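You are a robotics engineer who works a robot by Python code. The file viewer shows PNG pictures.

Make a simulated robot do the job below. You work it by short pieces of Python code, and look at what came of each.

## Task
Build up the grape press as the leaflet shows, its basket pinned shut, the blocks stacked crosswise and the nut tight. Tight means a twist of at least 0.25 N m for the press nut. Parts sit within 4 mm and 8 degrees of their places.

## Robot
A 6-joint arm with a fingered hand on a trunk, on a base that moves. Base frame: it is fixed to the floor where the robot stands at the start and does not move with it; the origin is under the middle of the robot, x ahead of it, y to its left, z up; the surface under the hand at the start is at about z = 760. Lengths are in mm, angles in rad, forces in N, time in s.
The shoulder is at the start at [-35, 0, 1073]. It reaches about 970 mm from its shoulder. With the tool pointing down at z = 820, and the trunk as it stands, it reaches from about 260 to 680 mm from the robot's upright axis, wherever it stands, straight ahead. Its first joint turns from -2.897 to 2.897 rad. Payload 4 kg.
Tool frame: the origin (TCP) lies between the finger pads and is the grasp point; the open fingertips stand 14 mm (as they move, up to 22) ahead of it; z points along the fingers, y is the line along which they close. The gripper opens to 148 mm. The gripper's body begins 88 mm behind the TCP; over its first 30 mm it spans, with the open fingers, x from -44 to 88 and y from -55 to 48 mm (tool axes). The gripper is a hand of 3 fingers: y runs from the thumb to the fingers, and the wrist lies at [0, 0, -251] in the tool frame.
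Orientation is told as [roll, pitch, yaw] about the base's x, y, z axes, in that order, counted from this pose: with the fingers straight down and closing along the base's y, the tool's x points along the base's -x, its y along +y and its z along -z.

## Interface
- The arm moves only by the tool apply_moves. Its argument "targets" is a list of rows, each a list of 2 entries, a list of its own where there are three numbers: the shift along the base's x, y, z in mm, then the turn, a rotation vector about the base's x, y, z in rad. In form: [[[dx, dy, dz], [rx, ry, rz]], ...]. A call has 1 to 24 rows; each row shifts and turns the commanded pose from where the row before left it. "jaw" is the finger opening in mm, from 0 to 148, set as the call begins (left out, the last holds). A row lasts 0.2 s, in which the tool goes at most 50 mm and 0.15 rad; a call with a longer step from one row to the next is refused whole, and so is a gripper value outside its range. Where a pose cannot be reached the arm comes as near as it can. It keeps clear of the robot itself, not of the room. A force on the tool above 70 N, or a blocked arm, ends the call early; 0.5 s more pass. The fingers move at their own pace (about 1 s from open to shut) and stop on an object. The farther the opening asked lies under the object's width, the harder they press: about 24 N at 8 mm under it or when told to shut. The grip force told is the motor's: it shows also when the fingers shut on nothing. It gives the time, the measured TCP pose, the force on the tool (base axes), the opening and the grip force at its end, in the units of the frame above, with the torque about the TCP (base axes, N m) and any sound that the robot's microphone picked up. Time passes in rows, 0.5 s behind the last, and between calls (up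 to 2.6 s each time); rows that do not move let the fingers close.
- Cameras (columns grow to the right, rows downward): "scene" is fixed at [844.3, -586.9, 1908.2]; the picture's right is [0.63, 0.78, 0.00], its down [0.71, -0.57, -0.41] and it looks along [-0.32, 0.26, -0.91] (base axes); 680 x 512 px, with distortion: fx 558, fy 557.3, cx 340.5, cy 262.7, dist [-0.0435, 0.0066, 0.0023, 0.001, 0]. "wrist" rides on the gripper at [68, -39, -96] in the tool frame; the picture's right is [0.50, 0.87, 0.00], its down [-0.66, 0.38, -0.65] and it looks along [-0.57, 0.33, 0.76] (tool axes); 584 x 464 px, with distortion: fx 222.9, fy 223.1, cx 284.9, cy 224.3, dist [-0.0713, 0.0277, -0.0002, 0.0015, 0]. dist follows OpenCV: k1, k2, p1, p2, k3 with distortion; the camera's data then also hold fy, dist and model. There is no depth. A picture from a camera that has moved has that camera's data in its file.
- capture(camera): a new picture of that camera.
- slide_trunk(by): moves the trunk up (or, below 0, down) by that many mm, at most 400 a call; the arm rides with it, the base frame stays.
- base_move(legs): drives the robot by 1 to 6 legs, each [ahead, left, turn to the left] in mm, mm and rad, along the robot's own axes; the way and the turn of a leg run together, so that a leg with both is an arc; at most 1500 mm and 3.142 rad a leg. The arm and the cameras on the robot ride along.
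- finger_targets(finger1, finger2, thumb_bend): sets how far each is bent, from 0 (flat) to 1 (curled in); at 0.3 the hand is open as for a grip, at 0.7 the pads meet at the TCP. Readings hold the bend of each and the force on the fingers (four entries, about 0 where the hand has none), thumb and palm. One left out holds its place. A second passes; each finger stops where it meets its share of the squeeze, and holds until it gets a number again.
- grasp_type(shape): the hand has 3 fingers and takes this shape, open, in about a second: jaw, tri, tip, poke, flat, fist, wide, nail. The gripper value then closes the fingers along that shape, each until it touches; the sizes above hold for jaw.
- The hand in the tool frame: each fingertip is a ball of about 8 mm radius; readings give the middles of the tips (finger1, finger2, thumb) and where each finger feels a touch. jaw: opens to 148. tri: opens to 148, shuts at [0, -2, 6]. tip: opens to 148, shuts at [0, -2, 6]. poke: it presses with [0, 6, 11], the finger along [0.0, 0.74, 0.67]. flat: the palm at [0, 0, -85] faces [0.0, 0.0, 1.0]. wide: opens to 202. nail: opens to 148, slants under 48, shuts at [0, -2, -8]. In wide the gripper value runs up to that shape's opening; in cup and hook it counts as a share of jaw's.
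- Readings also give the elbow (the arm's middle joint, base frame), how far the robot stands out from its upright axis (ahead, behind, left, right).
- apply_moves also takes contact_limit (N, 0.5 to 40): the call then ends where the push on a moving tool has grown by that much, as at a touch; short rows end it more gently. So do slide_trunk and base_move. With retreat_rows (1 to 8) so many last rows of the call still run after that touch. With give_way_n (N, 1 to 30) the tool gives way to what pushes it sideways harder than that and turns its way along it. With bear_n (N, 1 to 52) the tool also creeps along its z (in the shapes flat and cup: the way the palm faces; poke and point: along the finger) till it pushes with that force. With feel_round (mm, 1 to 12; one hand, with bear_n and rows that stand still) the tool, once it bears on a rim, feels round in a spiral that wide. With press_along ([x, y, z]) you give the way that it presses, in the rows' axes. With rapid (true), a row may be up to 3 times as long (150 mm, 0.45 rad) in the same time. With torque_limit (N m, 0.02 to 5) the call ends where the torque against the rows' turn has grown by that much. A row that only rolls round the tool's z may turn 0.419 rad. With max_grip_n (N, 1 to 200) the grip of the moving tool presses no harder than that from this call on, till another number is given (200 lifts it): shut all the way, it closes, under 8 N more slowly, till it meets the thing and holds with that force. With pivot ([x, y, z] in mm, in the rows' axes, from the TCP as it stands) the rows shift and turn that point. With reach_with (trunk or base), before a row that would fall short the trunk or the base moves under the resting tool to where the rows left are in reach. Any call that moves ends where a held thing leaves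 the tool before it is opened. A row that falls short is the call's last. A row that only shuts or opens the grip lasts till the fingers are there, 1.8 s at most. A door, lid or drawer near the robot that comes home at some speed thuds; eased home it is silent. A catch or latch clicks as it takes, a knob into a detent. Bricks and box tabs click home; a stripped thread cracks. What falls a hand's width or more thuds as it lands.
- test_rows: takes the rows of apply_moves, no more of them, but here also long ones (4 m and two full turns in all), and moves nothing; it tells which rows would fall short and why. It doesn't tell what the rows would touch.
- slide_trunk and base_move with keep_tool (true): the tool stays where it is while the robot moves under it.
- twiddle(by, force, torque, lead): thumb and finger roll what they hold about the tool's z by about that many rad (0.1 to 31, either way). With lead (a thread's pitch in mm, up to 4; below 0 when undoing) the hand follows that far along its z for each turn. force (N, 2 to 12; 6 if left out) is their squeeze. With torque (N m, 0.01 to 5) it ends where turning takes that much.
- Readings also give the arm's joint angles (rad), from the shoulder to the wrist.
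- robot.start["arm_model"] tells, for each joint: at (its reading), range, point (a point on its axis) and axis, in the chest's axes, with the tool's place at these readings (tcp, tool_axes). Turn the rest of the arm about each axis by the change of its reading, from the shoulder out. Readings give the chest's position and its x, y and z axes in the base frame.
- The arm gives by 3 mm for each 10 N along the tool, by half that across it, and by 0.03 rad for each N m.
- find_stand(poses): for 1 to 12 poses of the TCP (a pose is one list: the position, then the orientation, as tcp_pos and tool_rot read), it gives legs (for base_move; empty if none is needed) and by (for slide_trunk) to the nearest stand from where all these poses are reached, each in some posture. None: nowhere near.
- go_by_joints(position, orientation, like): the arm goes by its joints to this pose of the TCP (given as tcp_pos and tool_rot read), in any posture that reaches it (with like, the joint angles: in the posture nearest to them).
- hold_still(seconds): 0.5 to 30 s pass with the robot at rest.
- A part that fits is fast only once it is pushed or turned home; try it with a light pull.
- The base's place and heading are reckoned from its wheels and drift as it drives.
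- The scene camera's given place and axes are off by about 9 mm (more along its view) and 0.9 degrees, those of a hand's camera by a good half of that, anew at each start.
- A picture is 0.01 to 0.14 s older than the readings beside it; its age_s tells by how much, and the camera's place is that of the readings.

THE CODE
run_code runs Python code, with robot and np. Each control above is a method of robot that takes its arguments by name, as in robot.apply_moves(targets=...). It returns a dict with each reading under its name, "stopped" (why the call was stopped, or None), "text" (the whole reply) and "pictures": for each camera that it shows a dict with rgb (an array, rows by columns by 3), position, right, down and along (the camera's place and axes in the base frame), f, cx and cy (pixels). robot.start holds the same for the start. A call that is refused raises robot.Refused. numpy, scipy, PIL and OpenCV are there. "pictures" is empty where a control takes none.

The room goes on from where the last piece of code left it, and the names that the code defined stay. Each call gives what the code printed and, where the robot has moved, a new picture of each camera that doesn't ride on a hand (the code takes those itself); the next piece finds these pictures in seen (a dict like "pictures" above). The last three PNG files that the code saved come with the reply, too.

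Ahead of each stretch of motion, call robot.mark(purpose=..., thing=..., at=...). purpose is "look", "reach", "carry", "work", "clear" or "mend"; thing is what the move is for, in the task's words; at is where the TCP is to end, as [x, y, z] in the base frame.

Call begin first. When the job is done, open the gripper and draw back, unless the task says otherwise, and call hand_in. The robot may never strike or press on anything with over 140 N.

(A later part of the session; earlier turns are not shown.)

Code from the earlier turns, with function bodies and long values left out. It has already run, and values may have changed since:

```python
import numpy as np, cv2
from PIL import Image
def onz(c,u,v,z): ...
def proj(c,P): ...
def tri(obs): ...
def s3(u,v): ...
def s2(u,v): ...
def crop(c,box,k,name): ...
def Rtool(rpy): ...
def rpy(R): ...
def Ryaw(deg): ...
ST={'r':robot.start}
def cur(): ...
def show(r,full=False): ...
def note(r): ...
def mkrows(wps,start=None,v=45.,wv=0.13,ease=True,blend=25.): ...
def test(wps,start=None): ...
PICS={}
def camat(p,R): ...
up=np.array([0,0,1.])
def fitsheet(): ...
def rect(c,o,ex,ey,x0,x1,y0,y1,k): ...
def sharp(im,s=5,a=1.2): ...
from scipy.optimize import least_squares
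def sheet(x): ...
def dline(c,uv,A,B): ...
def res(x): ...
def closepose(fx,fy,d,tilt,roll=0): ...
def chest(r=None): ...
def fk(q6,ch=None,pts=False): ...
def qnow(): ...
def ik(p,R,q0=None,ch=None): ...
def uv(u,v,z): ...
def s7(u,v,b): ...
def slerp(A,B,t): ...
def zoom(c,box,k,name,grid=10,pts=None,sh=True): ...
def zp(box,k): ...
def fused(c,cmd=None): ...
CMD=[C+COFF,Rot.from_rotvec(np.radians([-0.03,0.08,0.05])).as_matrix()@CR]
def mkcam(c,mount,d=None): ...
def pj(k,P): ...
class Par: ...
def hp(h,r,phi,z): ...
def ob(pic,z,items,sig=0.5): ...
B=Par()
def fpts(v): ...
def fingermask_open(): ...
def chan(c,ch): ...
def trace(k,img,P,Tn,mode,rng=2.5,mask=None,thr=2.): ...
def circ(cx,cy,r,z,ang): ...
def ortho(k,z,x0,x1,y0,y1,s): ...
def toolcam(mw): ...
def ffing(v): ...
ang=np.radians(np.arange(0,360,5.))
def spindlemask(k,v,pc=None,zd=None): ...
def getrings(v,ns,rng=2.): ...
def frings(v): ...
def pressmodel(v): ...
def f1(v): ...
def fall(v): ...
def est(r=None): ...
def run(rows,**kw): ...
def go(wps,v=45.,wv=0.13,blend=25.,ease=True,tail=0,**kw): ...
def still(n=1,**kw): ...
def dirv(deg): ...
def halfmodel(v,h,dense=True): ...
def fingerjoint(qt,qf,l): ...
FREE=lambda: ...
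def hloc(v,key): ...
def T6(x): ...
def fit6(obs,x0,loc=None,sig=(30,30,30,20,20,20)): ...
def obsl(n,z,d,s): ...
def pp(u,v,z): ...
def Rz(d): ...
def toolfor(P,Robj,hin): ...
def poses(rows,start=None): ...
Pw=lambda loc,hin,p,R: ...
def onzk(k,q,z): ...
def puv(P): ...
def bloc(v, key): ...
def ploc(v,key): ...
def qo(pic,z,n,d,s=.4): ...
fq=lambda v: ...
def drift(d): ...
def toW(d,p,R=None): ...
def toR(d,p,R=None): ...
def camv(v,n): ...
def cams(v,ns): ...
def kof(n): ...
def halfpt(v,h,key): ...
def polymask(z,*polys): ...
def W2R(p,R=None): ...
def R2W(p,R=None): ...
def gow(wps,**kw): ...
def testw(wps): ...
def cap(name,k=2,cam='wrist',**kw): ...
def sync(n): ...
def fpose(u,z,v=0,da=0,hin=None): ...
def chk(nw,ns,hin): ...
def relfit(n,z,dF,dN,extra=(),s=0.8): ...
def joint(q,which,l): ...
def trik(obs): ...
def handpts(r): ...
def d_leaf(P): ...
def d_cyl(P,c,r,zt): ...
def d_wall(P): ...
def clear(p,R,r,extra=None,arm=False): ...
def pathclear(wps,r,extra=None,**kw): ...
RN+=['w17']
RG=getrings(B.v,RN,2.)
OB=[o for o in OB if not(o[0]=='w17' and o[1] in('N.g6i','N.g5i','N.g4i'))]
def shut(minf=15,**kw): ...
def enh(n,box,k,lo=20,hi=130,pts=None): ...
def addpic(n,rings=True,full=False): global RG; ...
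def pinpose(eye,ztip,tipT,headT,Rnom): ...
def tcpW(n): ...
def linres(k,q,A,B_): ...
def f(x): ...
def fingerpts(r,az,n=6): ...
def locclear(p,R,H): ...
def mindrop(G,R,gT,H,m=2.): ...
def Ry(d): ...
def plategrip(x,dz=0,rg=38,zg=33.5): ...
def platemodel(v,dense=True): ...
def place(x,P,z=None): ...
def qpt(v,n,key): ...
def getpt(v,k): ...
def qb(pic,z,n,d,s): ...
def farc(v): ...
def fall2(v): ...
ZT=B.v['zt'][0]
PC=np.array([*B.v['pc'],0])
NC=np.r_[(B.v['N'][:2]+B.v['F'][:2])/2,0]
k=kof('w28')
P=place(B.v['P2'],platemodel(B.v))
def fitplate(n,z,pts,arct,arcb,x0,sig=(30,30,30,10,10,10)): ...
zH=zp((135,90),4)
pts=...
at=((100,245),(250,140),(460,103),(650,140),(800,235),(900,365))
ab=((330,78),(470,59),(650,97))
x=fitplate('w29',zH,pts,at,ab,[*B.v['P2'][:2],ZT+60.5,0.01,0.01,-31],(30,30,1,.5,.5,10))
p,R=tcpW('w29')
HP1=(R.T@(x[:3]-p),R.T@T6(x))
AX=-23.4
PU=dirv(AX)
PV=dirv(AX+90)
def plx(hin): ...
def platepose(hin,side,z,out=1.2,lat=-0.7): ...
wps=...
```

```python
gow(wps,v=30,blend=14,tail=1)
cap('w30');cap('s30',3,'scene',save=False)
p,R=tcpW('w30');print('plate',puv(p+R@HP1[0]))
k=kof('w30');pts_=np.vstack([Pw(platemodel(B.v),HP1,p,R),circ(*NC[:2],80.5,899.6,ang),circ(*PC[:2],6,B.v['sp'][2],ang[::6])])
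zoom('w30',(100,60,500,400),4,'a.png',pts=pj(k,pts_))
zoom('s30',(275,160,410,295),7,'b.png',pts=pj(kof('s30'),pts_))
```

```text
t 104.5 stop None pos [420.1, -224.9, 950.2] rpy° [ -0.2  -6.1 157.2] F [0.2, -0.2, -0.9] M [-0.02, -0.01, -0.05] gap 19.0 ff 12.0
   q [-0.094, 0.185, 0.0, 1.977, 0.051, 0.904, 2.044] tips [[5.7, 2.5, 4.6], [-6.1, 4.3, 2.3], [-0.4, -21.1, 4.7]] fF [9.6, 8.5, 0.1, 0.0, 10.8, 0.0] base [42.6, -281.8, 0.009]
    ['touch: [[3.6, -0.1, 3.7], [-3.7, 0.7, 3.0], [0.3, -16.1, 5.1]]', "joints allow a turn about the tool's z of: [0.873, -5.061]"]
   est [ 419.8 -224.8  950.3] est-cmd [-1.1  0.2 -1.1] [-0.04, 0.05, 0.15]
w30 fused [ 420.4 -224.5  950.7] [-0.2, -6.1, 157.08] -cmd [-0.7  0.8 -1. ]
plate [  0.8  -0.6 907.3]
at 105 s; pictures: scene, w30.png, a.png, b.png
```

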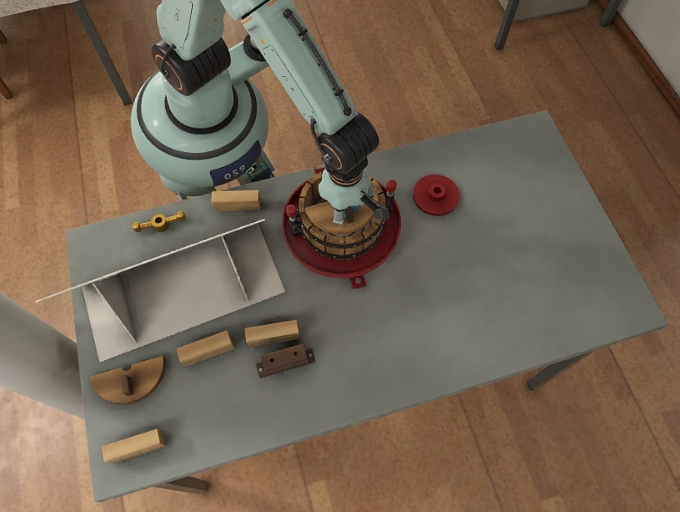

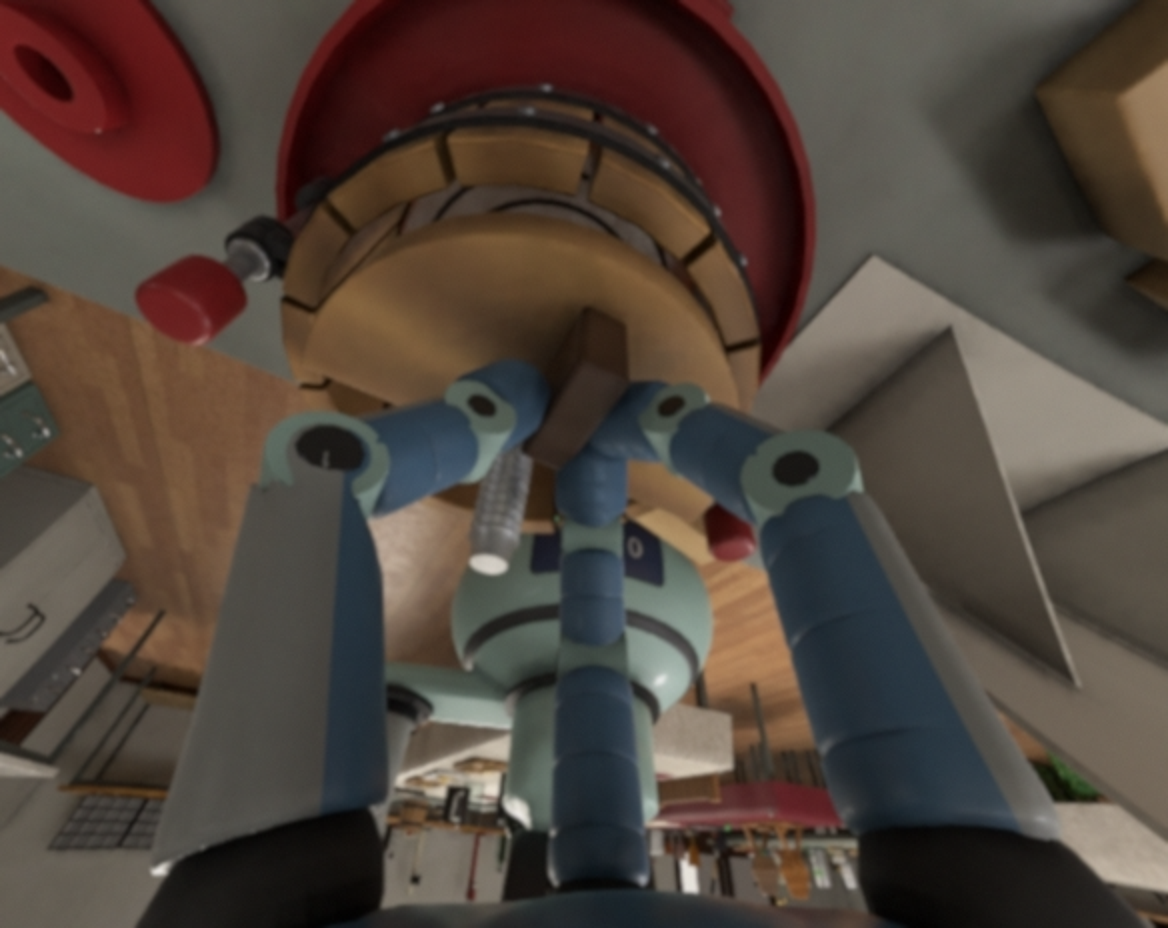

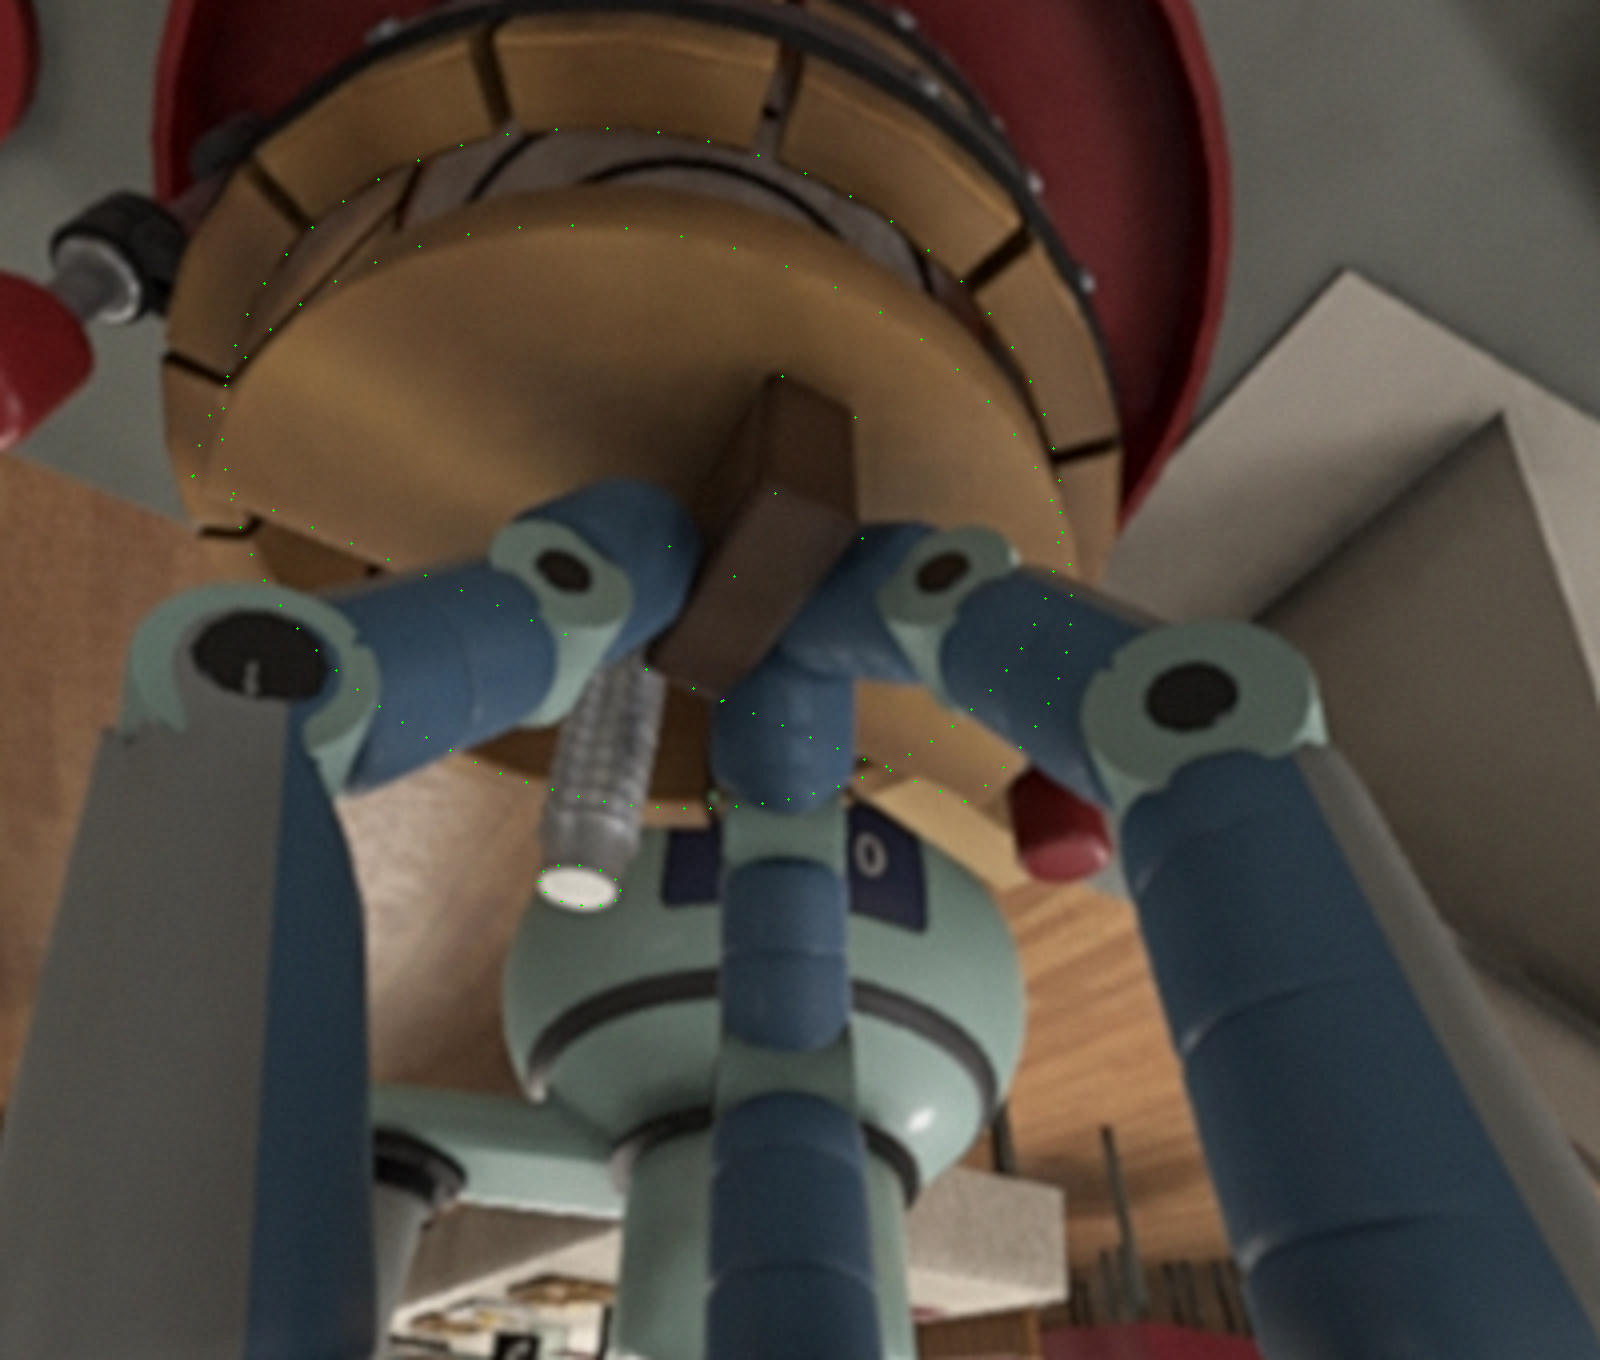

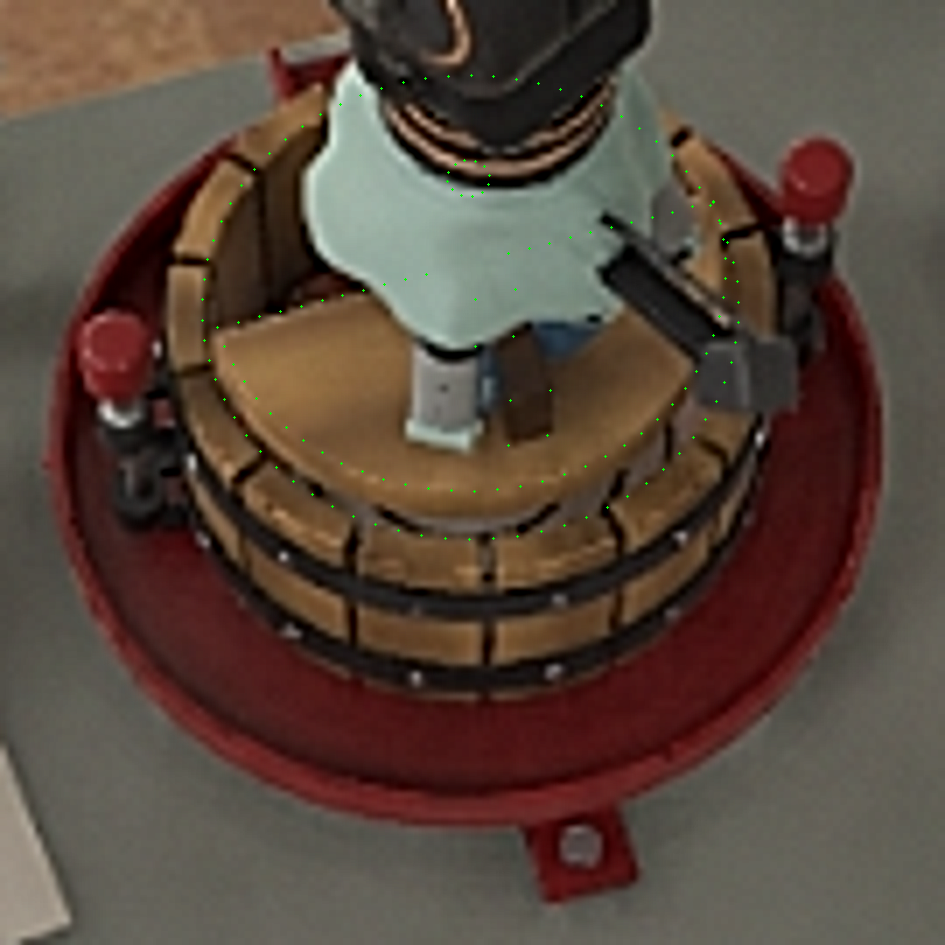

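```python
sync('w30')
def tilted(hin,side,z,t,out=1.2,lat=-0.7):
    th=AX if side>0 else AX-180;c=np.array([33,0,8.]);Ro=Rz(th)@Ry(-t)
    return toolfor(PC+dirv(th)*out+dirv(th+90)*lat+up*z+Rz(th)@c-Ro@c,Ro,hin)
for z in(842,840,838): print(z,{k:round(v,1) for k,v in clear(*tilted(HP1,1,z,1.5),[6.5,6.5,21]).items()})
gow([platepose(HP1,1,890),tilted(HP1,1,856,1.5)],v=14,blend=3)
r=gow([tilted(HP1,1,838,1.5)],v=2.5,ease=False,contact_limit=2.5)
cap('w31');cap('s31',3,'scene',save=False)
p,R=tcpW('w31');print('plate',puv(p+R@HP1[0]))
```

```text
842 {'leaf': 105.9, 'spindle': 5.8, 'wall': 2.5, 'pins': 58.9}
840 {'leaf': 106.0, 'spindle': 3.8, 'wall': 1.1, 'pins': 58.9}
838 {'leaf': 106.0, 'spindle': 1.8, 'wall': -0.2, 'pins': 58.9}
t 106.0 stop None pos [420.4, -226.2, 900.6] rpy° [ -0.6  -4.7 156.6] F [-0.2, -0.3, -1.4] M [-0.02, 0.0, 0.0] gap 18.7 ff 12.2
   q [-0.094, 0.26, 0.0, 2.042, 0.049, 0.737, 2.047] tips [[4.9, 4.3, 4.0], [-6.1, 4.3, 2.3], [-0.4, -21.1, 4.7]] fF [0.0, 0.0, 0.1, 0.1, 9.8, 0.0] base [42.6, -281.8, 0.009]
    ['touch: [-, -, [-0.1, -15.8, 5.3]]', "joints allow a turn about the tool's z of: [0.873, -5.061]"]
   est [ 419.8 -226.   900.3] est-cmd [ 0.1 -1.4  0.7] [0.33, -0.06, -0.34]
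t 108.2 stop stopped in row 8: the force on the tool changed by as much as was asked; the commanded pose now lies on the row's line, as far along as the tool got pos [420.6, -225.6, 885.1] rpy° [ -0.6  -4.5 156.6] F [0.3, -0.1, -0.1] M [-0.04, -0.03, 0.0] gap 18.7 ff 12.0
   q [-0.094, 0.29, 0.0, 2.051, 0.051, 0.7, 2.044] tips [[4.9, 4.3, 4.0], [-6.1, 4.3, 2.3], [-0.4, -21.1, 4.7]] fF [0.1, 0.0, 0.0, 0.1, 9.7, 0.0] base [42.6, -281.9, 0.009]
    ['touch: [-, -, [0.4, -16.1, 4.7]]', "joints allow a turn about the tool's z of: [0.873, -5.061]", "stopped in row 8: the force on the tool changed by as much as was asked; the commanded pose now lies on the row's line, as far along as the tool got"]
   est [ 419.6 -225.6  884.9] est-cmd [0. 0. 0.] [0.0, 0.0, 0.0]
w31 fused [ 420.  -225.6  885.1] [-0.51, -4.57, 156.64] -cmd [ 0.5 -0.   0.3]
plate [  2.1  -1.1 840.7]
at 108 s; pictures: scene, w31.png
```

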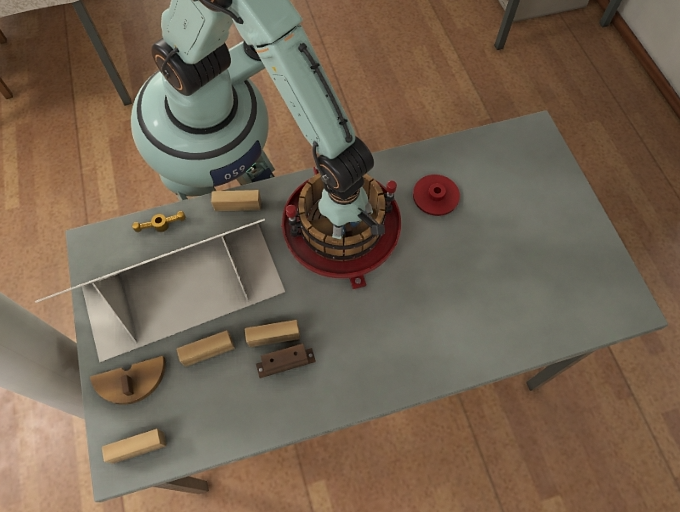

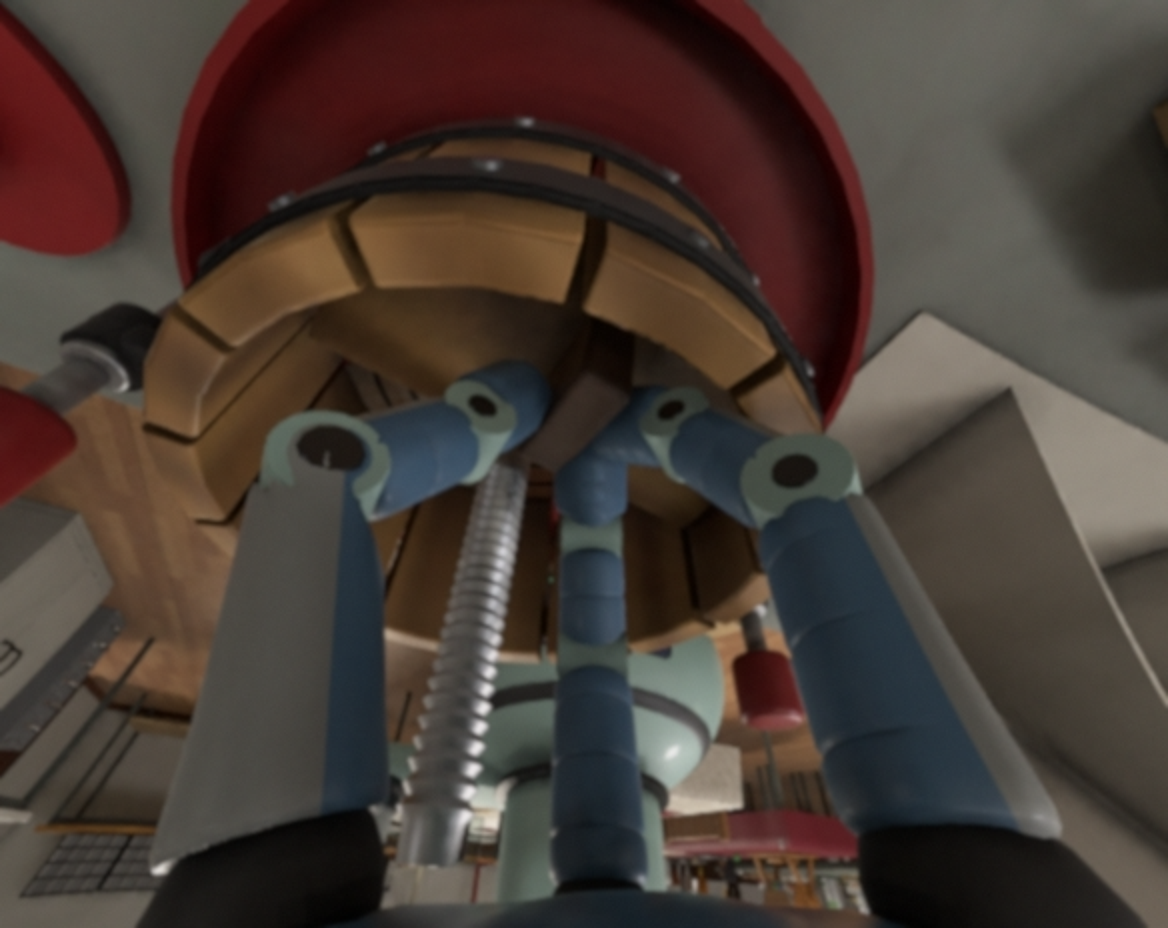

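```python
print(ST['r']['bend'])
robot.mark(purpose='clear',thing='first half plate',at=pp(60,-9,990).round().tolist())
r=robot.finger_targets(thumb_bend=0.585);ST['r']=r;show(r);print(r['bend'])
cap('w32');
```

```text
[0.71, 0.71, 0.62]
t 109.4 stop None pos [420.7, -225.6, 885.2] rpy° [ -0.6  -4.7 156.7] F [0.1, -0.5, 0.8] M [-0.02, 0.01, -0.01] gap 14.0 ff 0.0
   q [-0.094, 0.29, 0.0, 2.051, 0.052, 0.7, 2.042] tips [[5.0, -2.3, 2.5], [-6.3, -0.6, 1.2], [0.1, -29.7, 6.6]] fF [0.1, 0.0, 0.0, 0.0, 0.0, 0.1] base [42.6, -281.8, 0.009]
    ['mean force: [-0.17, -0.16, -0.62]']
[0.73, 0.73, 0.58]
w32 fused [ 420.  -225.6  885.2] [-0.56, -4.65, 156.69] -cmd [0.5 0.  0.3]
at 109 s; pictures: scene, w32.png
```

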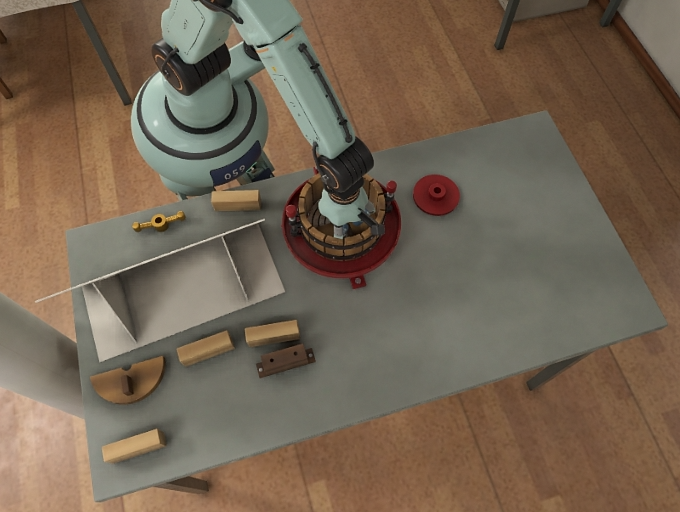

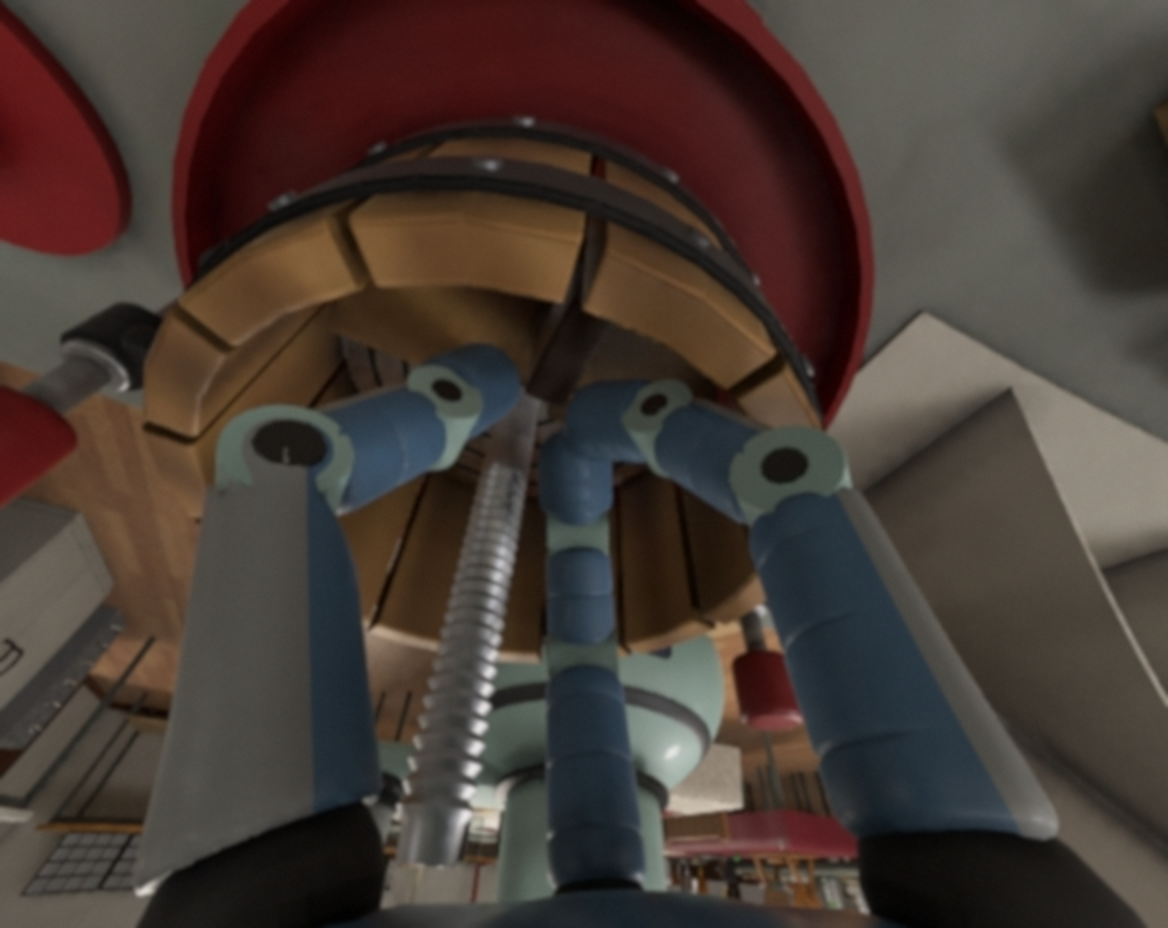

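```python
sync('w32')
p0,Ra=R2W(CMD[0],CMD[1])
gow([(p0+up*45+PU*2,Ra)],v=18,ease=False)
wps=[(pp(48,-12,965),Ra),(pp(40,-25,1000),Ra)]
pathclear(wps,27,v=25)
gow(wps,v=25,jaw=38)
cap('w33');cap('s33',3,'scene',save=False)
p,R=tcpW('w33');ZD=B.v['zd'][0]+.3
pts_=place([*PC[:2],AX],platemodel(B.v),ZD)
zoom('w33',(140,20,440,300),5,'a.png',pts=pj(kof('w33'),pts_))
```

```text
t 110.4 stop None pos [421.3, -226.5, 930.0] rpy° [ -0.7  -4.6 156.6] F [-0.4, -0.4, 0.1] M [-0.01, -0.03, 0.02] gap 13.9 ff 0.1
   q [-0.091, 0.208, 0.0, 2.016, 0.047, 0.813, 2.047] tips [[5.0, -2.3, 2.5], [-6.3, -0.6, 1.2], [0.1, -29.7, 6.6]] fF [0.0, 0.0, 0.0, 0.1, 0.0, 0.0] base [42.5, -281.8, 0.009]
    ["joints allow a turn about the tool's z of: [0.873, -5.061]"]
   est [ 421.1 -226.8  929.7] est-cmd [-0.7 -0.4 -0.5] [0.1, -0.11, -0.07]
5 rows, clearances {'leaf': 104.07, 'spindle': 14.69, 'wall': 22.58, 'pins': 63.85, 'arm': 167.28, 'q4': 1.97, 'q7': 0.95}
t 111.7 stop None pos [412.9, -239.2, 998.8] rpy° [ -0.7  -4.6 156.6] F [0.8, 0.7, 0.6] M [0.01, -0.01, -0.02] gap 37.3 ff 0.1
   q [-0.065, 0.075, 0.0, 1.972, 0.044, 0.991, 2.028] tips [[21.7, 13.0, 5.6], [-23.1, 13.5, 5.5], [0.0, -27.0, 5.9]] fF [0.0, 0.1, 0.0, 0.0, 0.0, 0.0] base [42.6, -281.8, 0.009]
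    ["joints allow a turn about the tool's z of: [0.873, -4.887]"]
   est [ 412.5 -239.2  998.9] est-cmd [-0.9 -0.2 -0.8] [0.1, -0.1, -0.04]
w33 fused [ 413.2 -239.1  999.3] [-0.67, -4.58, 156.67] -cmd [-0.3 -0.  -0.6]
at 112 s; pictures: scene, w33.png, a.png
```

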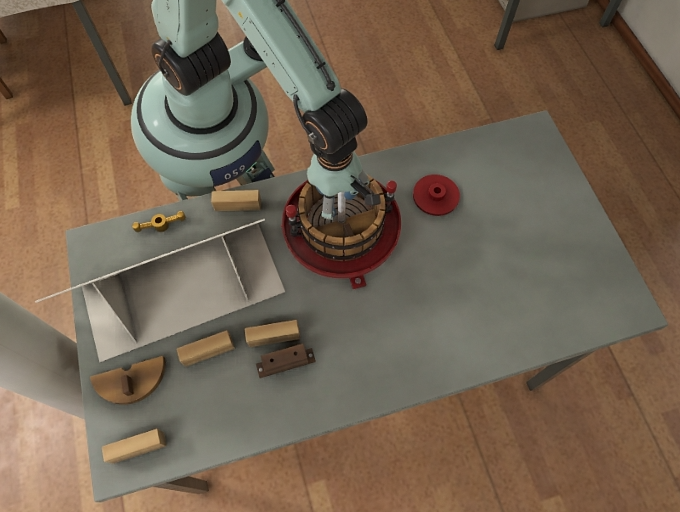

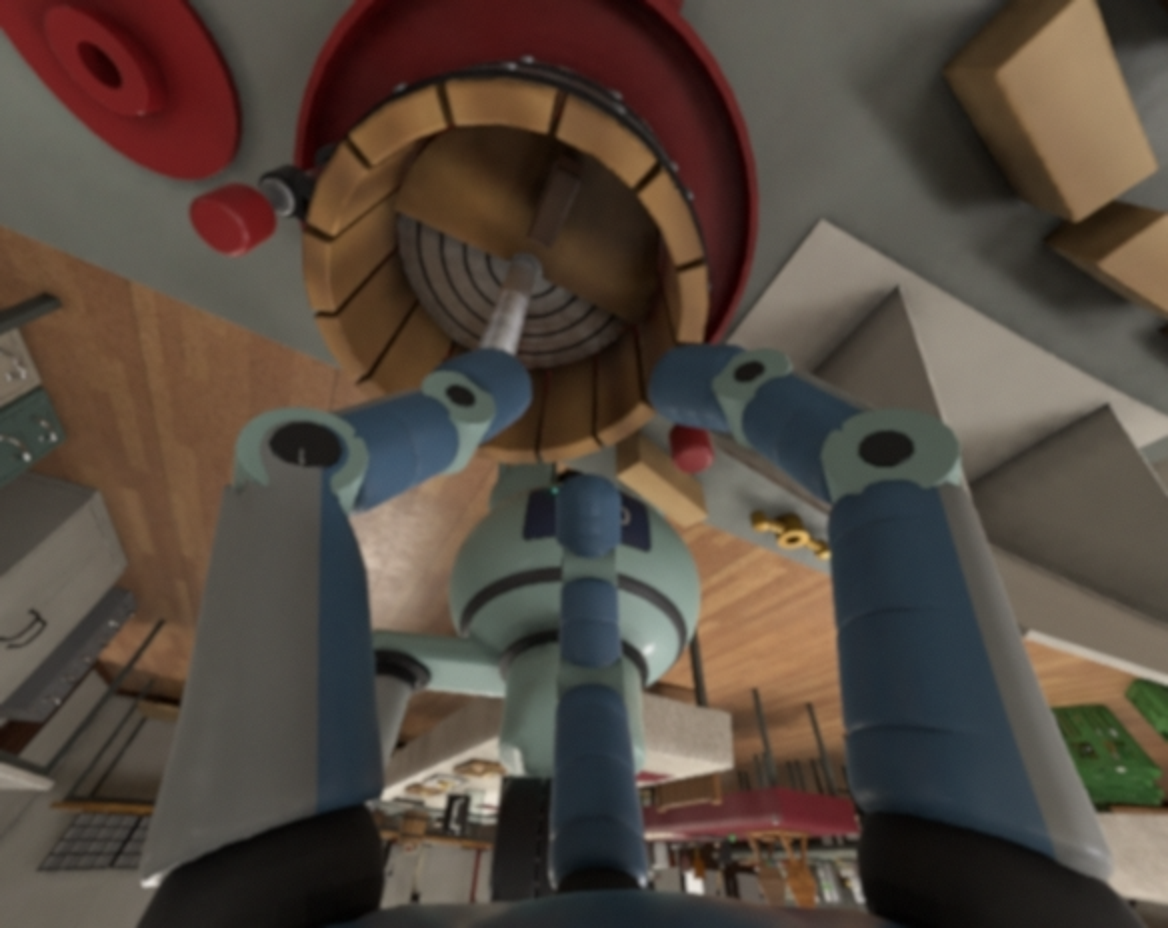

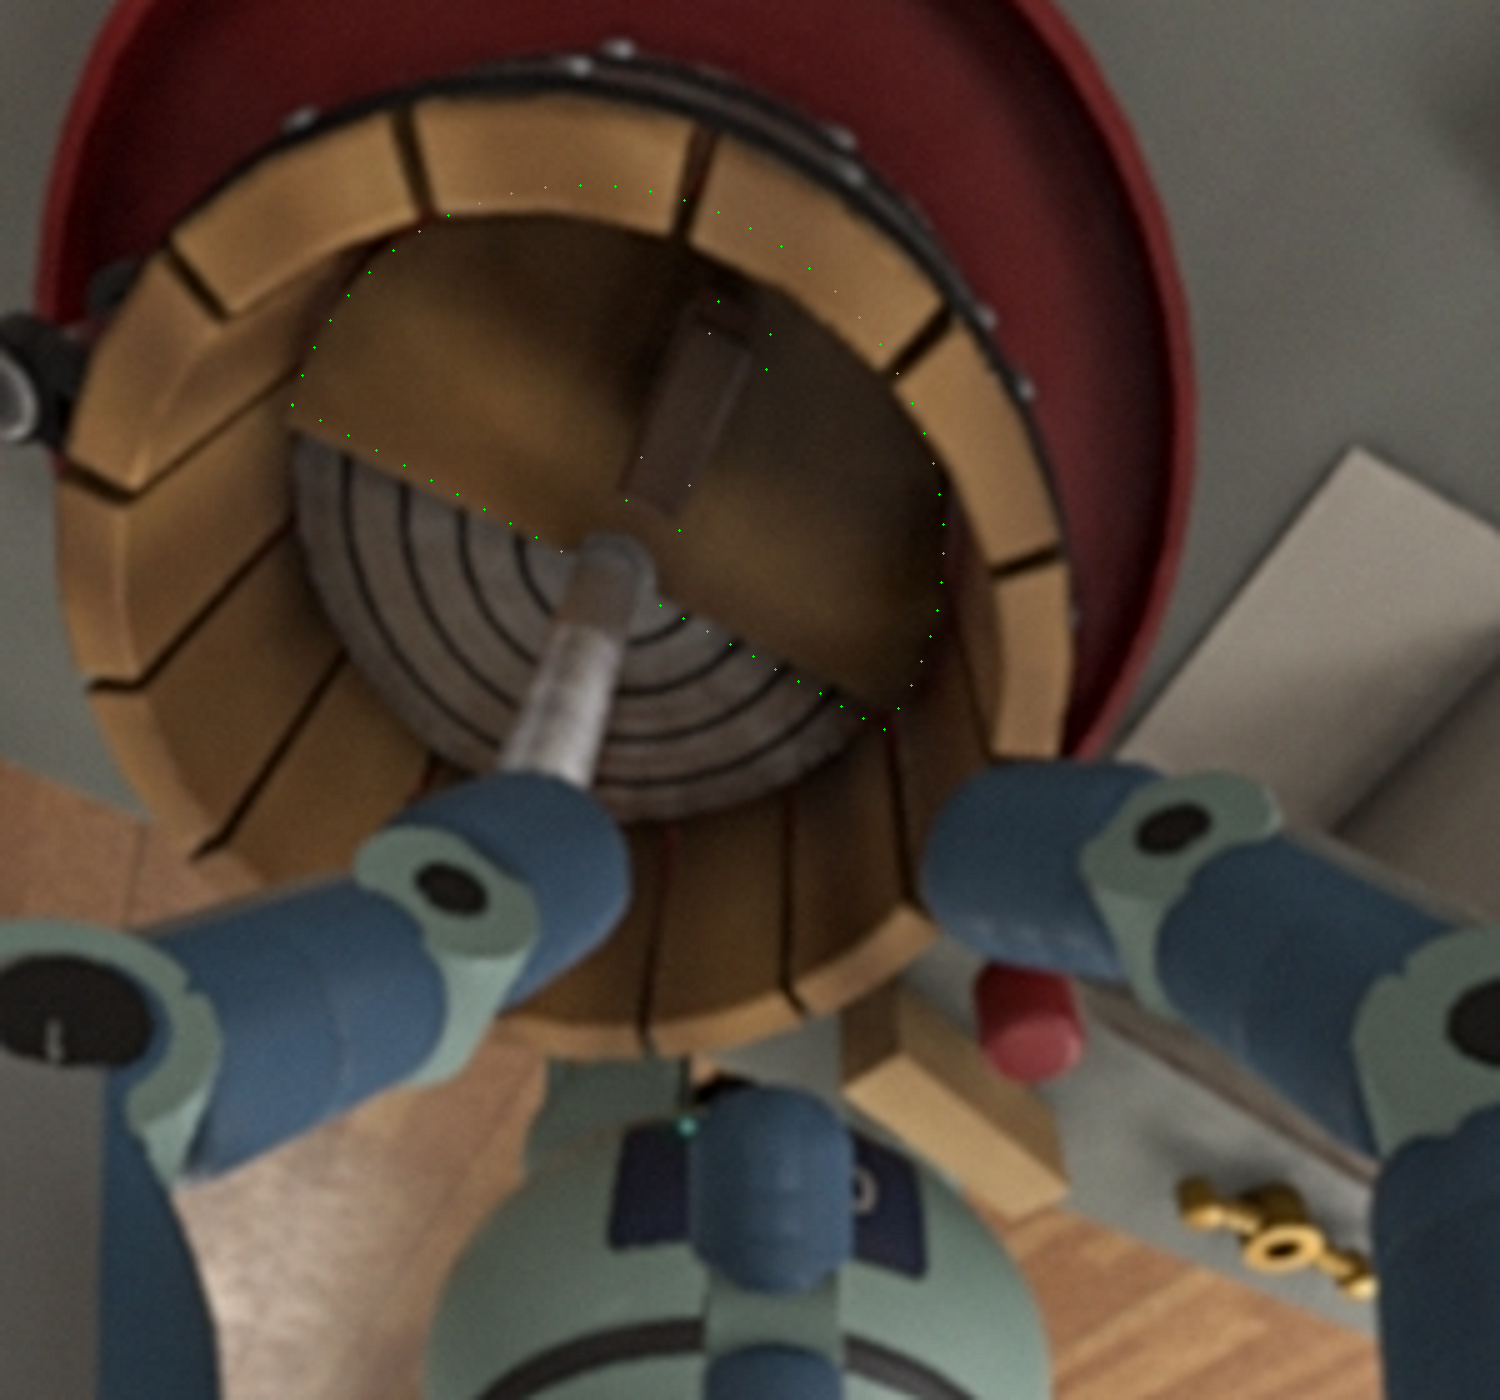

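```python
zI=zp((140,20),5)
PICS['w33']['mask']=polymask(zI,[(310,460),(540,570),(490,760),(400,730),(330,620)],[(650,620),(850,720),(760,780),(625,790)])
ob('w33',zI,{'F.g5i':(425,218),'F.g4i':(682,240),'F.g3i':(892,378),'F.g2i':(997,574),'F.g6i':(222,318),'N.g1i':(140,684),'N.g2i':(222,842),'N.g4i':(648,1028),'N.g5i':(790,993)},0.8)
print([(o_[1],(pj(kof('w33'),getpt(B.v,o_[1]))[0]-o_[2]).round(1).tolist()) for o_ in OB if o_[0]=='w33'])
```

```text
[('F.g5i', [-1.6, 0.6]), ('F.g4i', [-2.7, 0.1]), ('F.g3i', [-2.6, 0.4]), ('F.g2i', [-2.3, 0.3]), ('F.g6i', [-0.7, 2.1]), ('N.g1i', [-0.2, 0.9]), ('N.g2i', [0.3, 0.1]), ('N.g4i', [-30.6, -3.0]), ('N.g5i', [-28.7, 6.6])]
at 112 s; pictures: none, as the robot has not moved
```

```python
OB=[o for o in OB if not(o[0]=='w33' and o[1] in('N.g4i','N.g5i'))]
ob('w33',zI,{'N.g5i':(648,1028),'N.g6i':(790,993)},0.8)
def addpic(n,rings=True,stand=False):
    """pose tweak of one picture from its own points and the disc's rings"""
    global RG
    B.add('d'+n,np.zeros(6),[.7,.7,.6,.1,.1,.1]);mine=[o for o in OB if o[0]==n];rg=[]
    def f(v):
        k=camv(v,n);return [(pj(k,getpt(v,key))[0]-q)/s for _,key,q,s in mine]+[((pj(k,circ(*v['pc'],v['rr'][j],v['zd'][0],a))-q)*nn).sum(1)/.6 for _,j,a,q,nn in rg]
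    fr=['d'+n]+([PICS[n]['stand']] if stand else [])
    if mine: B.solve(f,fr)
    if rings:
        rg=getrings(B.v,[n],2.5);B.solve(f,fr);RN.append(n);RG=RG+rg
    B.show(fr);rs=f(B.v);print([(o[1],(r*o[3]).round(1).tolist()) for o,r in zip(mine,rs)],[round(float(np.sqrt(np.mean(r**2))*.6),2) for r in rs[len(mine):]])
addpic('w33')
x=fitplate('w33',zI,{'c+t':(290,425),'c-t':(885,712),'+ft':(697,308),'-ft':(752,345),'+nt':(622,490),'-nt':(672,518)},(),(),[*PC[:2],ZD,0.01,0.01,AX],(30,30,.7,.2,.2,10))
print('plate',puv(x[:3]),x[5]-AX,'centroid',puv(x[:3]+T6(x)@[34,0,0]));PL1=x.copy()
zoom('s33',(275,160,410,295),7,'b.png',pts=pj(kof('s33'),x[:3]+platemodel(B.v)@T6(x).T))
```

```text
dw33 [-0.44, 0.25, -0.55, -0.25, -0.06, 0.15] ± [0.29, 0.3, 0.41, 0.08, 0.08, 0.09]
[('F.g5i', [-2.0, -0.0]), ('F.g4i', [-2.8, -0.4]), ('F.g3i', [-2.6, 0.1]), ('F.g2i', [-2.3, 0.1]), ('F.g6i', [-1.5, 1.5]), ('N.g1i', [-1.1, 0.8]), ('N.g2i', [-0.5, 0.2]), ('N.g5i', [-0.8, -0.2]), ('N.g6i', [-0.3, -0.6])] [0.24, 0.19, 0.17, 0.15]
fit [387.86, -202.06, 814.96, -0.02, 0.13, -19.74] rms 1.56 sd [0.4, 0.46, 0.67, 0.19, 0.21, 0.47]
plate [  1.4  -0.4 815. ] 3.657498728682704 centroid [ 35.4   1.7 814.9]
at 112 s; pictures: b.png
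```

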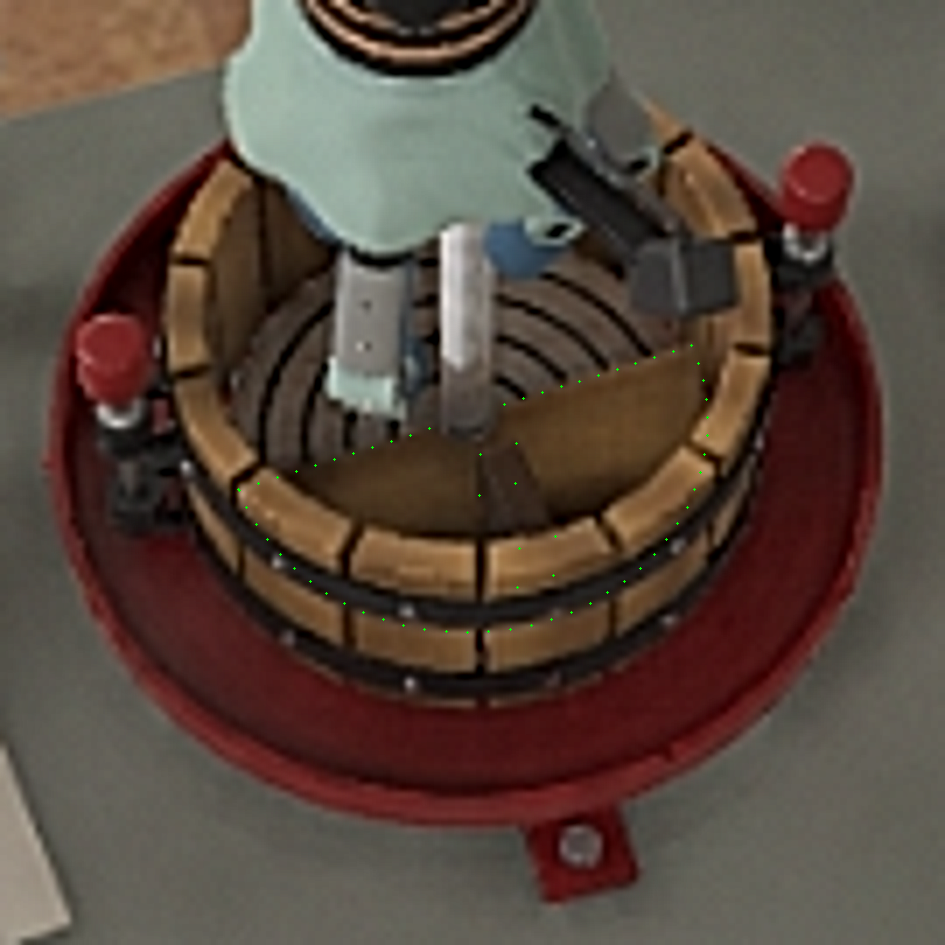

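```python
sync('w33')
gP,RP=plategrip(B.v['P1'],55,39.5,36.5)
wps=[(pp(150,-70,1000),RP),(pp(240,-260,960),RP),(gP+up*25+PU*10+PV*50,RP),(gP,RP)]
o_=pathclear(wps,27,v=42,blend=35);assert min(o_[n] for n in('leaf','pins','arm'))>15
robot.mark(purpose='reach',thing='second half plate',at=(gP-up*55).round().tolist())
gow(wps,v=42,blend=35,tail=1)
cap('w34');cap('s34',3,'scene',save=False)
zoom('w34',(170,70,370,230),7,'a.png',pts=pj(kof('w34'),place(B.v['P1'],platemodel(B.v))))
zoom('s34',(275,160,410,295),8,'b.png')
```

```text
17 rows, clearances {'leaf': 58.33, 'spindle': 39.84, 'wall': 84.63, 'pins': 84.05, 'arm': 96.03, 'q4': 1.18, 'q7': 0.99}
t 115.4 stop None pos [380.7, -771.6, 857.7] rpy° [  0.2  -6.4 157.5] F [-0.5, 0.4, -0.2] M [-0.01, 0.01, -0.01] gap 37.3 ff 0.1
   q [0.92, 0.853, 0.0, 1.169, 0.086, 1.11, 1.012] tips [[21.7, 13.0, 5.6], [-22.8, 13.6, 4.8], [0.0, -27.0, 5.9]] fF [0.0, 0.0, 0.1, 0.1, 0.1, 0.1] base [42.6, -281.8, 0.009]
    ["joints allow a turn about the tool's z of: [1.92, -4.014]"]
   est [ 380.5 -771.5  857.7] est-cmd [-0.7 -0.3  0.5] [-0.09, 0.34, 0.38]
w34 fused [ 381.  -771.1  857.3] [0.26, -6.24, 157.55] -cmd [-0.3  0.1  0. ]
at 115 s; pictures: scene, w34.png, a.png, b.png
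```

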